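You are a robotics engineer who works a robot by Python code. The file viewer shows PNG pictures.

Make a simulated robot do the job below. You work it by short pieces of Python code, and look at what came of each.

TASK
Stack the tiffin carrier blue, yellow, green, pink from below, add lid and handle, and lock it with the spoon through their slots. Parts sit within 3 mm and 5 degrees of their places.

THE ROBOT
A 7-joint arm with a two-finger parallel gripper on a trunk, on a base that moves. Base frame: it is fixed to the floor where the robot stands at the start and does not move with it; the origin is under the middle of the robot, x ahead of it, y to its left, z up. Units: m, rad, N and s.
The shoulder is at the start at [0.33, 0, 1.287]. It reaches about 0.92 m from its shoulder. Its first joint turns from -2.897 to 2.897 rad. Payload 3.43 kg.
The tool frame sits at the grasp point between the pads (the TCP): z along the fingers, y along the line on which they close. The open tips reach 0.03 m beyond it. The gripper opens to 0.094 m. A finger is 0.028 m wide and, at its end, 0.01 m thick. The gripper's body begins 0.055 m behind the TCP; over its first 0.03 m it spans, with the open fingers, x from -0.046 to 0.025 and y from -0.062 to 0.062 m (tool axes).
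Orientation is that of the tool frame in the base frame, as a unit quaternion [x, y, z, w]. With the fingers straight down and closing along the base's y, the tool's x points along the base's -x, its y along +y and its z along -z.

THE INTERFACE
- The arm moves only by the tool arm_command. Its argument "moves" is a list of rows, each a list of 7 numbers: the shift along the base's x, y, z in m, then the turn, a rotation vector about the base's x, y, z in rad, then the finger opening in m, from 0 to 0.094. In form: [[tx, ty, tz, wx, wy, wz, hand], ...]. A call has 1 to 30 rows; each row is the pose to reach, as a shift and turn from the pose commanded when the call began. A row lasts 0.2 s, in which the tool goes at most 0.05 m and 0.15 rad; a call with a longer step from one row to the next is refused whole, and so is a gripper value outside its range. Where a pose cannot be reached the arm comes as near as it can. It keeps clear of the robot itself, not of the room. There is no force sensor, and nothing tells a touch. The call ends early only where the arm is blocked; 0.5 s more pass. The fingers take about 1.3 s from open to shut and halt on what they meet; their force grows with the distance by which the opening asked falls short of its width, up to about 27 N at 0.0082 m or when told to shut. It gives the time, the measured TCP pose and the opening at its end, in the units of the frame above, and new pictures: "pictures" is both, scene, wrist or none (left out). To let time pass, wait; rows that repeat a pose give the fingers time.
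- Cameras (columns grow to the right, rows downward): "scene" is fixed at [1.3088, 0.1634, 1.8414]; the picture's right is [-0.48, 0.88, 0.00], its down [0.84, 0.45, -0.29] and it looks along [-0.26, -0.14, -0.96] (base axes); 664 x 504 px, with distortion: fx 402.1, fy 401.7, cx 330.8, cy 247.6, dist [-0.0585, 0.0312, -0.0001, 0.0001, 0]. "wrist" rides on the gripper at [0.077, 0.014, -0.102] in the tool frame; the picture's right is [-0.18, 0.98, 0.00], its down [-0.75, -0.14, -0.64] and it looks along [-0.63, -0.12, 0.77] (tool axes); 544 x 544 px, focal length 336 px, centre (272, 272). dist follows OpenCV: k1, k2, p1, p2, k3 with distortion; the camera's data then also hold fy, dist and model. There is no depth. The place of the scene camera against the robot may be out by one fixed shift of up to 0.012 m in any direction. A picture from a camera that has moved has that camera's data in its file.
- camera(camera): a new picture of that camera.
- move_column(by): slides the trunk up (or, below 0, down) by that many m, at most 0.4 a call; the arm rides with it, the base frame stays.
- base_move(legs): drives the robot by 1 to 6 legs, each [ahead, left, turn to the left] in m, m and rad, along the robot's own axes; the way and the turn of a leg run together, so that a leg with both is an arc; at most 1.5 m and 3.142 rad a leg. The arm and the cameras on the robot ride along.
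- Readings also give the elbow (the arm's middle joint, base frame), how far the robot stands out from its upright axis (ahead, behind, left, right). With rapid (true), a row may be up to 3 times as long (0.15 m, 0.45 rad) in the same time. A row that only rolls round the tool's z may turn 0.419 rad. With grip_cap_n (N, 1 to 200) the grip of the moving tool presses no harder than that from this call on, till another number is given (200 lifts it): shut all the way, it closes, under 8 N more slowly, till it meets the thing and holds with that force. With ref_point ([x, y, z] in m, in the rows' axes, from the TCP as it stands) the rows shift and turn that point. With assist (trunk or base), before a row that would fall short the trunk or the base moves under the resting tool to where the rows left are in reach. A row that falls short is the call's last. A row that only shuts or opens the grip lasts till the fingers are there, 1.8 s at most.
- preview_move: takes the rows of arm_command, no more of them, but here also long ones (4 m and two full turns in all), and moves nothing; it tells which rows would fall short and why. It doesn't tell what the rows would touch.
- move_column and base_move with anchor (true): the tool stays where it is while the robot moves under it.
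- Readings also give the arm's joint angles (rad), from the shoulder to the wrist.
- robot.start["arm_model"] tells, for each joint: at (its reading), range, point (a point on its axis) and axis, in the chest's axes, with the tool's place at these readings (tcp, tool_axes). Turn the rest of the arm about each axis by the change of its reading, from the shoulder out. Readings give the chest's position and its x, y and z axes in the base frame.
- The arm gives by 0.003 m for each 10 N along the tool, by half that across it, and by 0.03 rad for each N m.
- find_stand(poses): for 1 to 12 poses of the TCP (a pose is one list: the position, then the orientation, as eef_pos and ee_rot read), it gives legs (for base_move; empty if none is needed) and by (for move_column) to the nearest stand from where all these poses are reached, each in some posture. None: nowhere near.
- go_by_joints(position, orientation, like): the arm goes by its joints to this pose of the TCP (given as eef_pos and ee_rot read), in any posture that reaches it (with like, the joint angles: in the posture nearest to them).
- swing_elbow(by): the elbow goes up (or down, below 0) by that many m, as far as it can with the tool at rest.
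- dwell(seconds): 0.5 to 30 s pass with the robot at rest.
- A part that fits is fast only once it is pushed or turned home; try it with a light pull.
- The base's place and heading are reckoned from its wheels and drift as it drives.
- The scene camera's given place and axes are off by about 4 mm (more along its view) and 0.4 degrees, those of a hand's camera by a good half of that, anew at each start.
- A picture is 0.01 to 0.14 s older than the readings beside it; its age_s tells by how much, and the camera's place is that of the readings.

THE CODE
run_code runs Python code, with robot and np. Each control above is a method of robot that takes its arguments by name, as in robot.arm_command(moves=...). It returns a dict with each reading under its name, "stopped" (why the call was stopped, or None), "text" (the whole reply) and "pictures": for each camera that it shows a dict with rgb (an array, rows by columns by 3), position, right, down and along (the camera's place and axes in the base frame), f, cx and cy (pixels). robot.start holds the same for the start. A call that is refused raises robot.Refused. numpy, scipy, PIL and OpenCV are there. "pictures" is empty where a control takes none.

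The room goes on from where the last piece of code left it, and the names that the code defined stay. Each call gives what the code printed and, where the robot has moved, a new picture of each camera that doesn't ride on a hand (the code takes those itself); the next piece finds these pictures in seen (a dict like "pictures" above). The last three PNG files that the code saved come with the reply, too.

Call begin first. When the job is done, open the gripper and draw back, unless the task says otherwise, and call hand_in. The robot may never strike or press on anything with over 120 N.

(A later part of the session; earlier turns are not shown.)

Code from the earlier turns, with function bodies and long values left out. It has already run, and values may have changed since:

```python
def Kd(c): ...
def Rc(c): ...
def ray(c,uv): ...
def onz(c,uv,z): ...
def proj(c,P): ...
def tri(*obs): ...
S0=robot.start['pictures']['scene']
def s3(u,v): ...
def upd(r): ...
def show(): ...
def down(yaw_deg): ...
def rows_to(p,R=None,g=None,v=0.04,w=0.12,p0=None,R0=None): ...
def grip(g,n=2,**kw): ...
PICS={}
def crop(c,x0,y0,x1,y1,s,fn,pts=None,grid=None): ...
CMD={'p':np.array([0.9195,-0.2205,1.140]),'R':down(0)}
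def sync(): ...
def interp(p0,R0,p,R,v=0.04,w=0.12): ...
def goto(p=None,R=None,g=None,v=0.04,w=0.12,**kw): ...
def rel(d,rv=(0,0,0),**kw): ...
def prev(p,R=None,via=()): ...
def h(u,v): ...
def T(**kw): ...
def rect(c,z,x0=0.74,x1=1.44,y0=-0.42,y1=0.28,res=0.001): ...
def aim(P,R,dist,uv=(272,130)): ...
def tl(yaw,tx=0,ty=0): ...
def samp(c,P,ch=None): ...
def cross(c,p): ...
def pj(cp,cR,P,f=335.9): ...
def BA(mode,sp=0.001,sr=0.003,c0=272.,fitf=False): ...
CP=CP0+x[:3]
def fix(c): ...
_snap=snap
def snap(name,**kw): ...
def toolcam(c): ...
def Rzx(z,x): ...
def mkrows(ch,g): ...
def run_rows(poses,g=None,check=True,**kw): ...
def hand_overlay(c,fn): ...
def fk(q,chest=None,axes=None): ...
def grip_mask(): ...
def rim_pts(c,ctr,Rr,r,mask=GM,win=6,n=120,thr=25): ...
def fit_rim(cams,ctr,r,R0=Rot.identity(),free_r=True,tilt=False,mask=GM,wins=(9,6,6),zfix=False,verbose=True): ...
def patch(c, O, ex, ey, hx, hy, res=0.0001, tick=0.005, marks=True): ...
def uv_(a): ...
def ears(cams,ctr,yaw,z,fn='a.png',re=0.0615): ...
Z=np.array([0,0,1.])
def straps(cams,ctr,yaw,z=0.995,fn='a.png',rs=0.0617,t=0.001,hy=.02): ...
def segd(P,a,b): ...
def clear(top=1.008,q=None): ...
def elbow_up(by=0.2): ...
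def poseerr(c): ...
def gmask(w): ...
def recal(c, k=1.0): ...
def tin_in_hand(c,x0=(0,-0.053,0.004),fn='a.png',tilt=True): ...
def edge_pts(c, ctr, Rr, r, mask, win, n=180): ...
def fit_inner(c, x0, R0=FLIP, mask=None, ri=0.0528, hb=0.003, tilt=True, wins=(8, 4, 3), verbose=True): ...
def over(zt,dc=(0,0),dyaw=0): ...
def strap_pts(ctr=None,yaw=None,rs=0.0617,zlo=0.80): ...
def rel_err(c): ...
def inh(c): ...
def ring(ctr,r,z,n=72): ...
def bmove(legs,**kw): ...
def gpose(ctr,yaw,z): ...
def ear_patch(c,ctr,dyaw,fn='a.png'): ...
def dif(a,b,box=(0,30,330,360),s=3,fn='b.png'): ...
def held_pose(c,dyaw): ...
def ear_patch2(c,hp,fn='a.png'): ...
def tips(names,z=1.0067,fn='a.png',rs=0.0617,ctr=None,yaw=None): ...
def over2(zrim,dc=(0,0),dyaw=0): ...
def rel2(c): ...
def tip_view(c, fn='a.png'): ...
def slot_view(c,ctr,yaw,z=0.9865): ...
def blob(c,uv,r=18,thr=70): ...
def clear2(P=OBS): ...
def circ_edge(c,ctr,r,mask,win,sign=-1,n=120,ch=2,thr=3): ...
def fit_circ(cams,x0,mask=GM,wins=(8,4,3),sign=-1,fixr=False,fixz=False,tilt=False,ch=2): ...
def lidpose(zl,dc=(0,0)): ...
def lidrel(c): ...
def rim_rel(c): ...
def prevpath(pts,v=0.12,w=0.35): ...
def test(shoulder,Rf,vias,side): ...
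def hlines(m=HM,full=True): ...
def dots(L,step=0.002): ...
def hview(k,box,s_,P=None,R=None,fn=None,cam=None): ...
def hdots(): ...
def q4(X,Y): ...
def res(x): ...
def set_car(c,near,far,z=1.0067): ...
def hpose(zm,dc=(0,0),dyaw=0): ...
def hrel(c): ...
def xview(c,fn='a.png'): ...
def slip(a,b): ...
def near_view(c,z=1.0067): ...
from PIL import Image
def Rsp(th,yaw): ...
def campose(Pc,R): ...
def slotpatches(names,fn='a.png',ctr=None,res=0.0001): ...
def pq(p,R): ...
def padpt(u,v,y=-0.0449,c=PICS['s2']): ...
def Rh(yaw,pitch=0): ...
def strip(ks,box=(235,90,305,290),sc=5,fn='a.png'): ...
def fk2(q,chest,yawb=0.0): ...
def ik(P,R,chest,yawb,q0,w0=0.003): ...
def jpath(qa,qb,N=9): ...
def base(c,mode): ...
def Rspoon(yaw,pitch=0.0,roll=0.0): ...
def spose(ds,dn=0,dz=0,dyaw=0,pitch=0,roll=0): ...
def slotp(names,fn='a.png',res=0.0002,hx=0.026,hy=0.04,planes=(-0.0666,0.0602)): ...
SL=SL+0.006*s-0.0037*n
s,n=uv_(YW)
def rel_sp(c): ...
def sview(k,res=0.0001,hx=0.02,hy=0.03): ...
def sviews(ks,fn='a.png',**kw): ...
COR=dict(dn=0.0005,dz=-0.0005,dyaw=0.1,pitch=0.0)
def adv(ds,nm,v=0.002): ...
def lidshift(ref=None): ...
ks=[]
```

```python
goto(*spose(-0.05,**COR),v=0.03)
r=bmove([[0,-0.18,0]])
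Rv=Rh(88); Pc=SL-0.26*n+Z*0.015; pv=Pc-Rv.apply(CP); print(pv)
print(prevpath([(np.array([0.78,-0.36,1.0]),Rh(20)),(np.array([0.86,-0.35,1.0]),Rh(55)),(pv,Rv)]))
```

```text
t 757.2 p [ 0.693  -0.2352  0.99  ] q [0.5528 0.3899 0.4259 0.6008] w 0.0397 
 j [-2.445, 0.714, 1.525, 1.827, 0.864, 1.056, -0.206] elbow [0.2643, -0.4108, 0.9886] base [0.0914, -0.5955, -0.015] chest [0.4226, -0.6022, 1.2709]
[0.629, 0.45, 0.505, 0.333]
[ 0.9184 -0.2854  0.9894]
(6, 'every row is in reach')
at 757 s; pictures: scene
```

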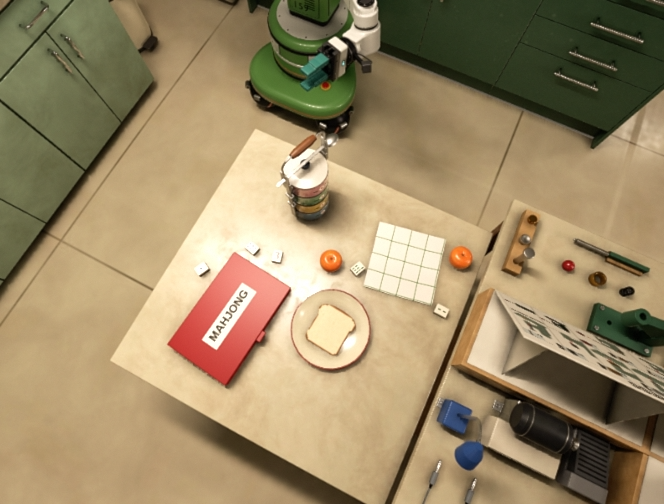

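```python
for p_,R_ in [(np.array([0.78,-0.38,1.0]),Rh(15)),(np.array([0.86,-0.37,1.0]),Rh(50)),(pv+np.array([0,-0.02,0.0]),Rh(85))]:
    goto(p_,R_,g=0.09,v=0.03,w=0.08); clear(top=1.07)
robot.dwell(seconds=0.5)
c=snap('f1',save=True); show()
Image.fromarray(patch(c,SL-Z*0.01,s,-Z,0.125,0.095,0.0002,0.005)).save('a.png')
```

```text
clear {'upper': 0.593, 'fore': 0.36, 'hp': 0.375, 'hm': 0.356, 'fp': 0.395, 'fm': 0.356} elbow [ 0.2455 -0.3937  1.0177] a6 [ 0.1285 -0.4859 -0.8645] j [-2.41, 0.871, 2.108, 2.389, 0.346, -0.417, 0.525]
clear {'upper': 0.555, 'fore': 0.37, 'hp': 0.385, 'hm': 0.37, 'fp': 0.404, 'fm': 0.37} elbow [ 0.399  -0.5264  0.9071] a6 [ 0.4953 -0.4194 -0.7608] j [-2.311, 0.246, 2.096, 2.267, 0.86, -0.953, 0.707]
clear {'upper': 0.559, 'fore': 0.3, 'hp': 0.312, 'hm': 0.315, 'fp': 0.312, 'fm': 0.321} elbow [ 0.6041 -0.6835  0.9558] a6 [ 0.4655 -0.0396 -0.8842] j [-2.569, -0.51, 2.051, 1.74, 1.742, -0.909, 0.49]
t 766.0 p [ 0.9189 -0.3058  0.9886] q [0.032  0.7069 0.7059 0.029 ] w 0.0893 
 j [-2.567, -0.508, 2.051, 1.744, 1.737, -0.909, 0.494] elbow [0.6026, -0.6803, 0.9528] base [0.0913, -0.5951, -0.015] chest [0.4227, -0.6019, 1.2708]
at 766 s; pictures: scene, f1.png, a.png
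```

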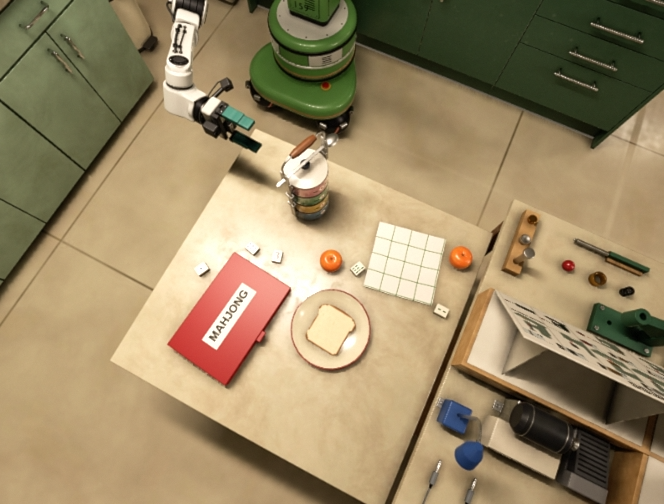

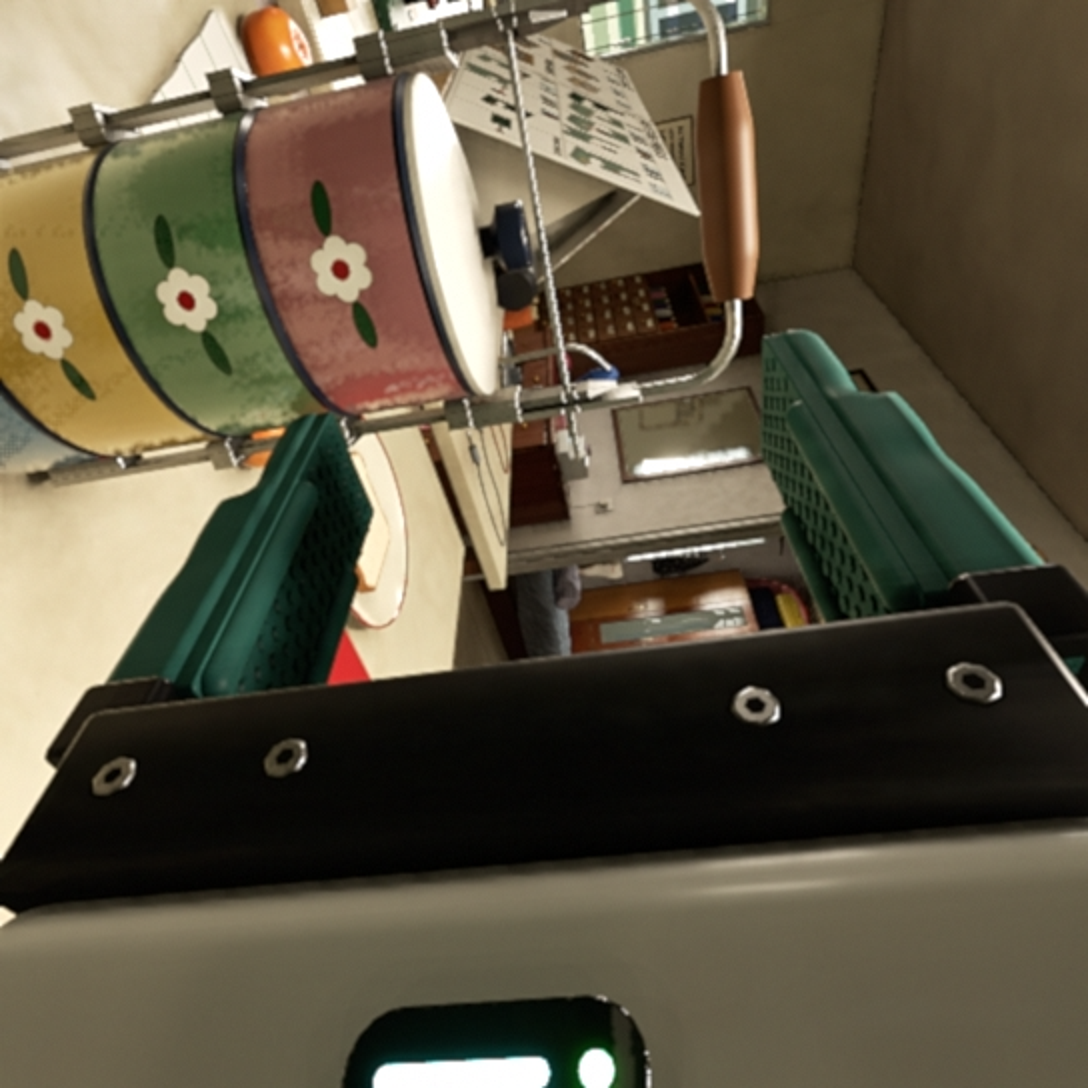

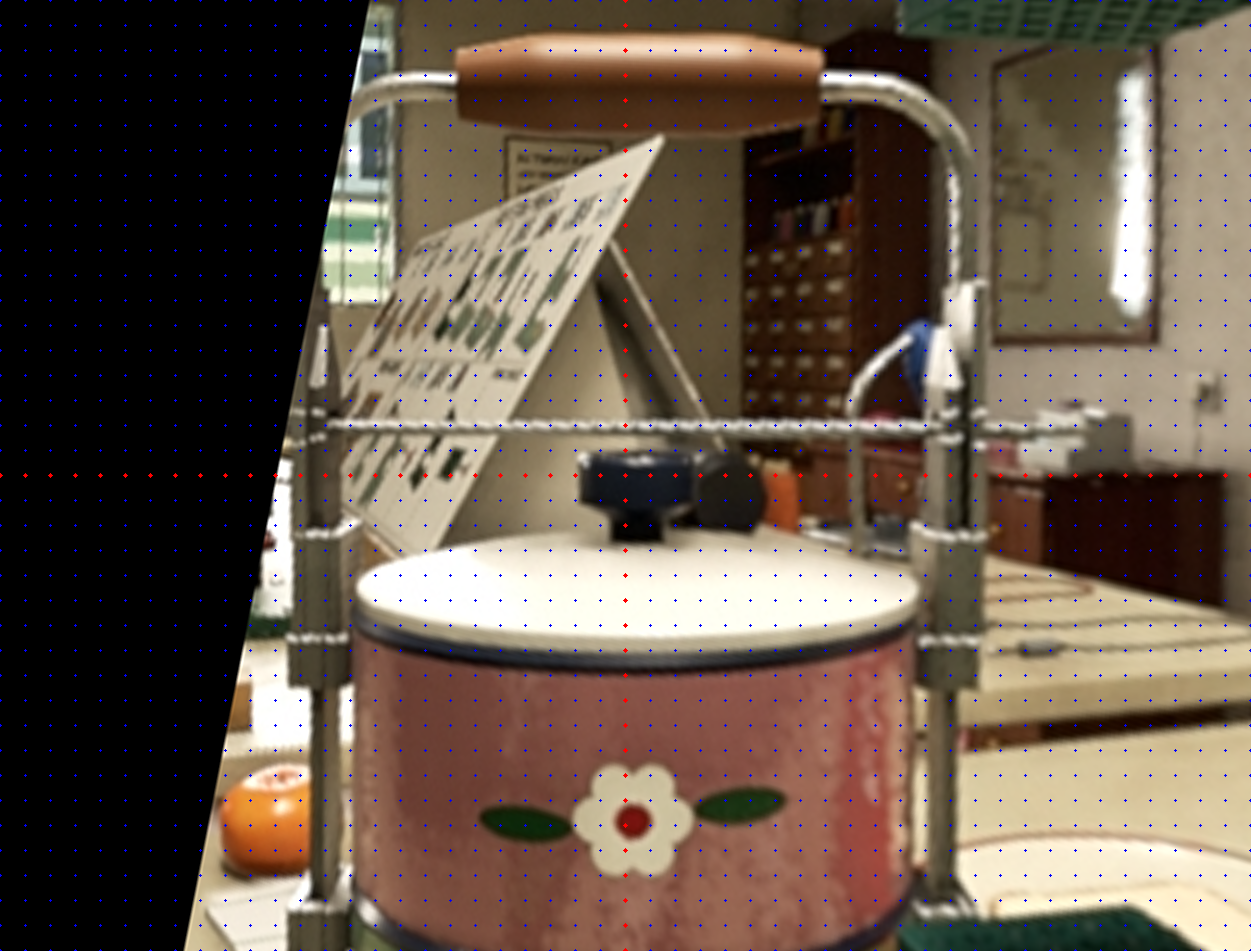

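```python
goto(CMD['p']-0.07*s-0.03*n-Z*0.03,Rh(92),v=0.03,w=0.08); robot.dwell(seconds=1.0); clear(top=1.07)
c=snap('f2',save=False)
Image.fromarray(patch(c,np.array([SL[0],SL[1],0.905]),s,-Z,0.13,0.175,0.0003,0.01)).save('a.png')
Image.fromarray(patch(c,SL-0.07*s,s,-Z,0.05,0.03,0.0001,0.005)).save('b.png')
cs=_snap('scf',cam='scene',save=False)
a0=S0['rgb'] if isinstance(S0,dict) else S0
Image.fromarray(np.hstack([a0[90:400,100:500],cs['rgb'][90:400,100:500]])).resize((1600,620),Image.BICUBIC).save('c.png')
```

```text
clear {'upper': 0.576, 'fore': 0.317, 'hp': 0.323, 'hm': 0.332, 'fp': 0.323, 'fm': 0.344} elbow [ 0.5486 -0.6741  0.9277] a6 [ 0.4223  0.0174 -0.9063] j [-2.395, -0.353, 1.937, 1.848, 1.716, -1.091, 0.433]
at 769 s; pictures: scene, a.png, b.png, c.png
```

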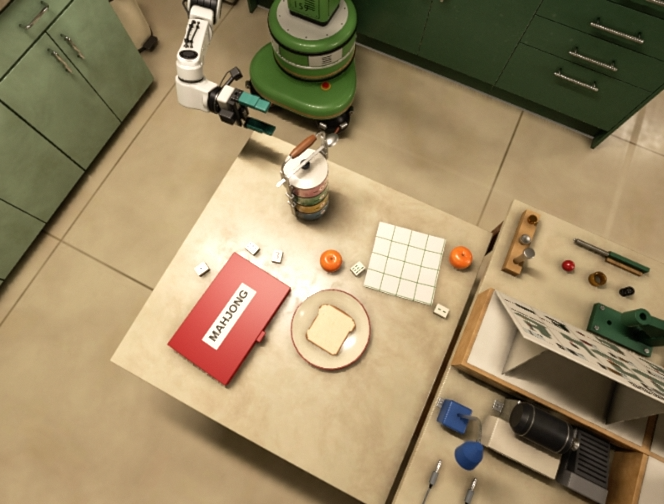

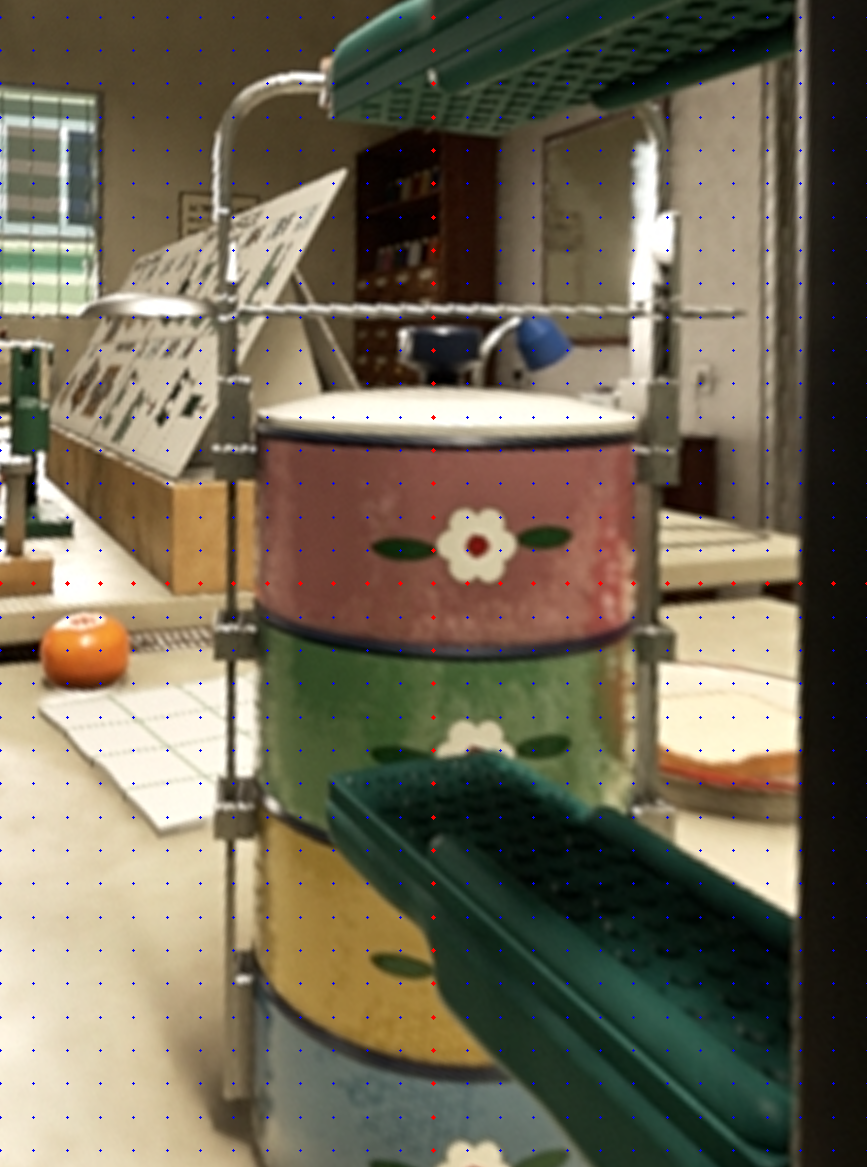

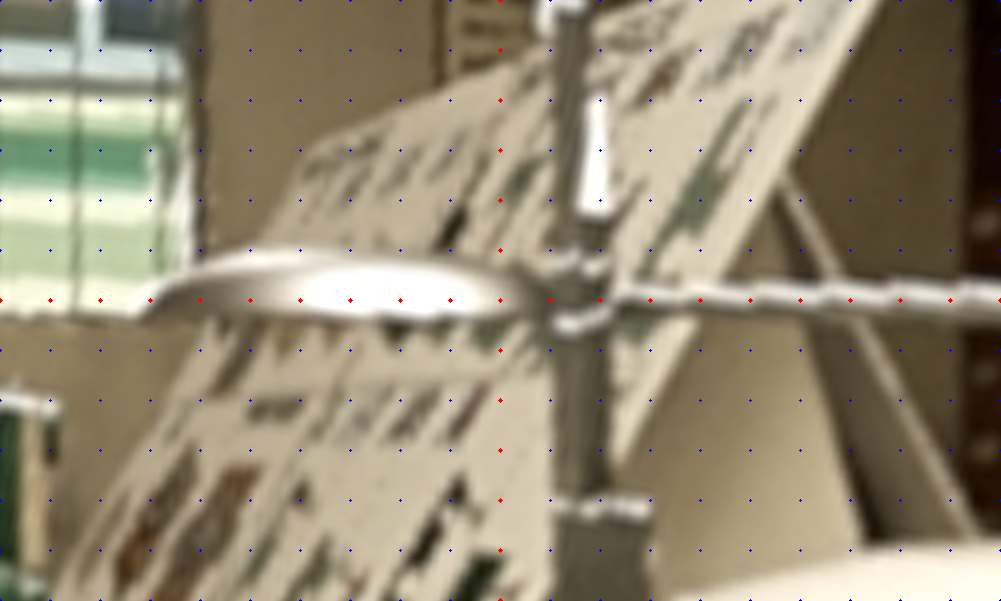

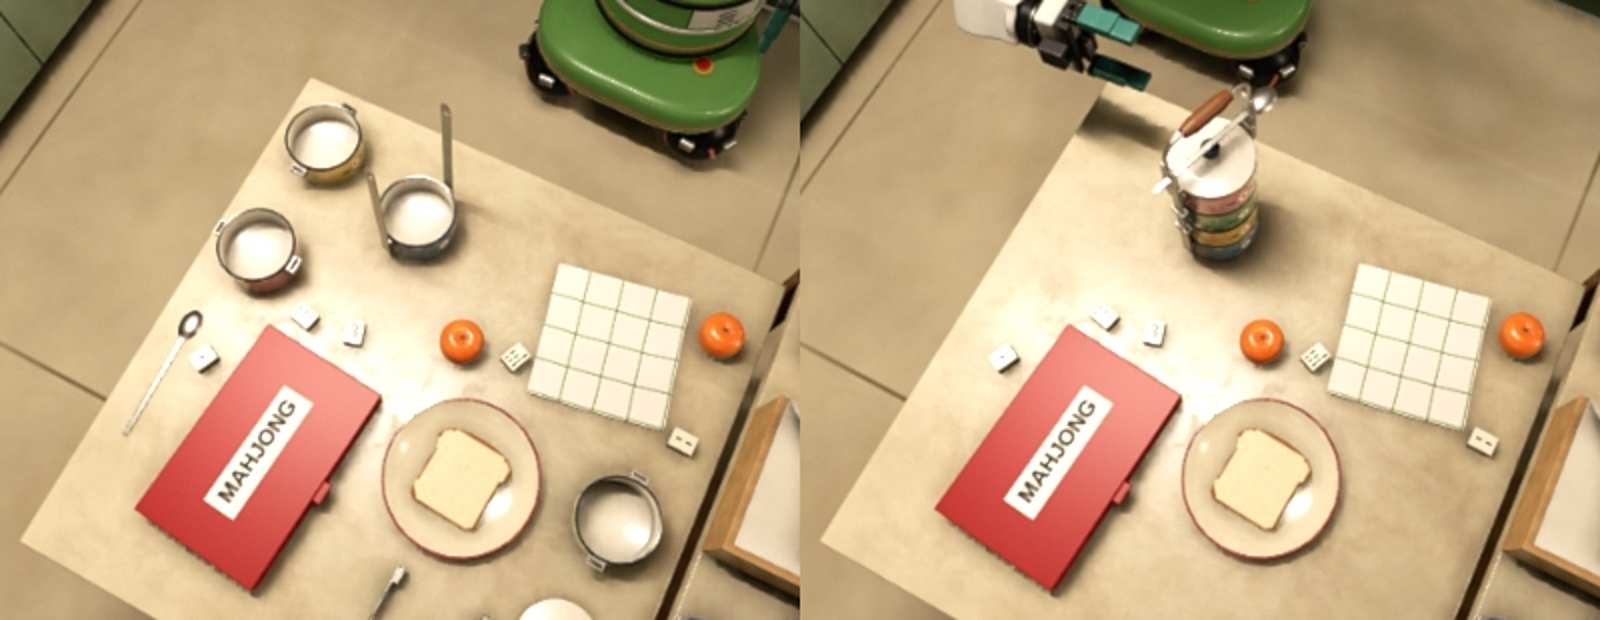

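```python
goto(CMD['p']+np.array([-0.03,-0.06,0.05]),Rh(85),v=0.03,w=0.08)
SCa=_snap('sca',cam='scene',save=False)
robot.dwell(seconds=5); lidshift(SCa); show()
c=snap('f3',save=True)
```

```text
lid shift s,n mm [0.01 0.  ] cc 1.0
t 776.7 p [ 0.8137 -0.3711  1.0106] q [0.029 0.706 0.707 0.03 ] w 0.0893 
 j [-2.0, -0.087, 1.847, 2.168, 1.51, -1.342, 0.637] elbow [0.4715, -0.6229, 0.9002] base [0.0913, -0.5951, -0.015] chest [0.4227, -0.6019, 1.2711]
at 777 s; pictures: scene, f3.png
```

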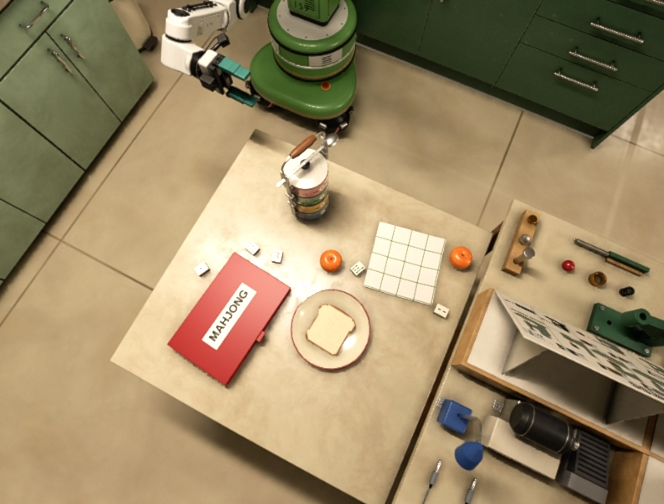

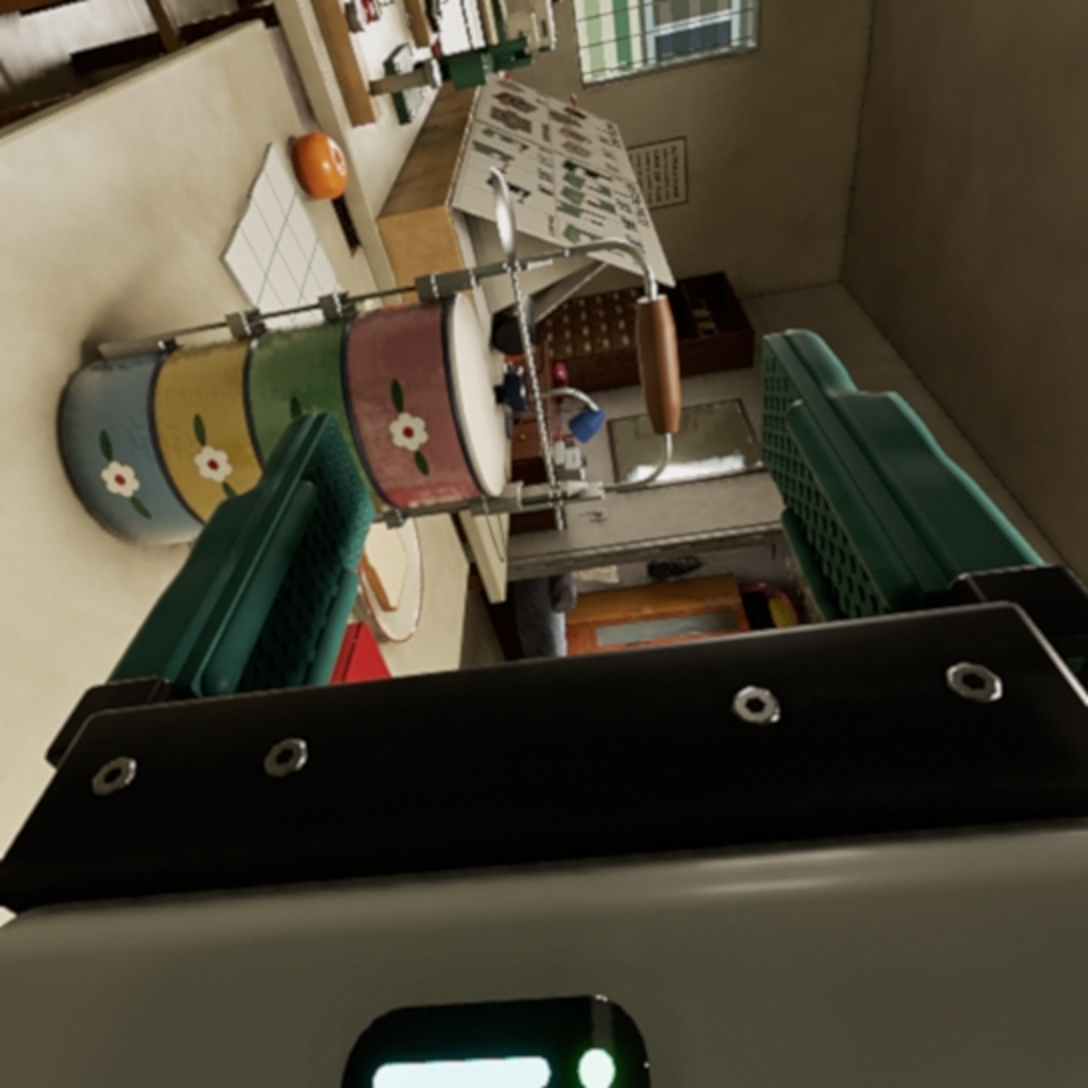

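Request:
hand_in()

```text
Handed in.
```

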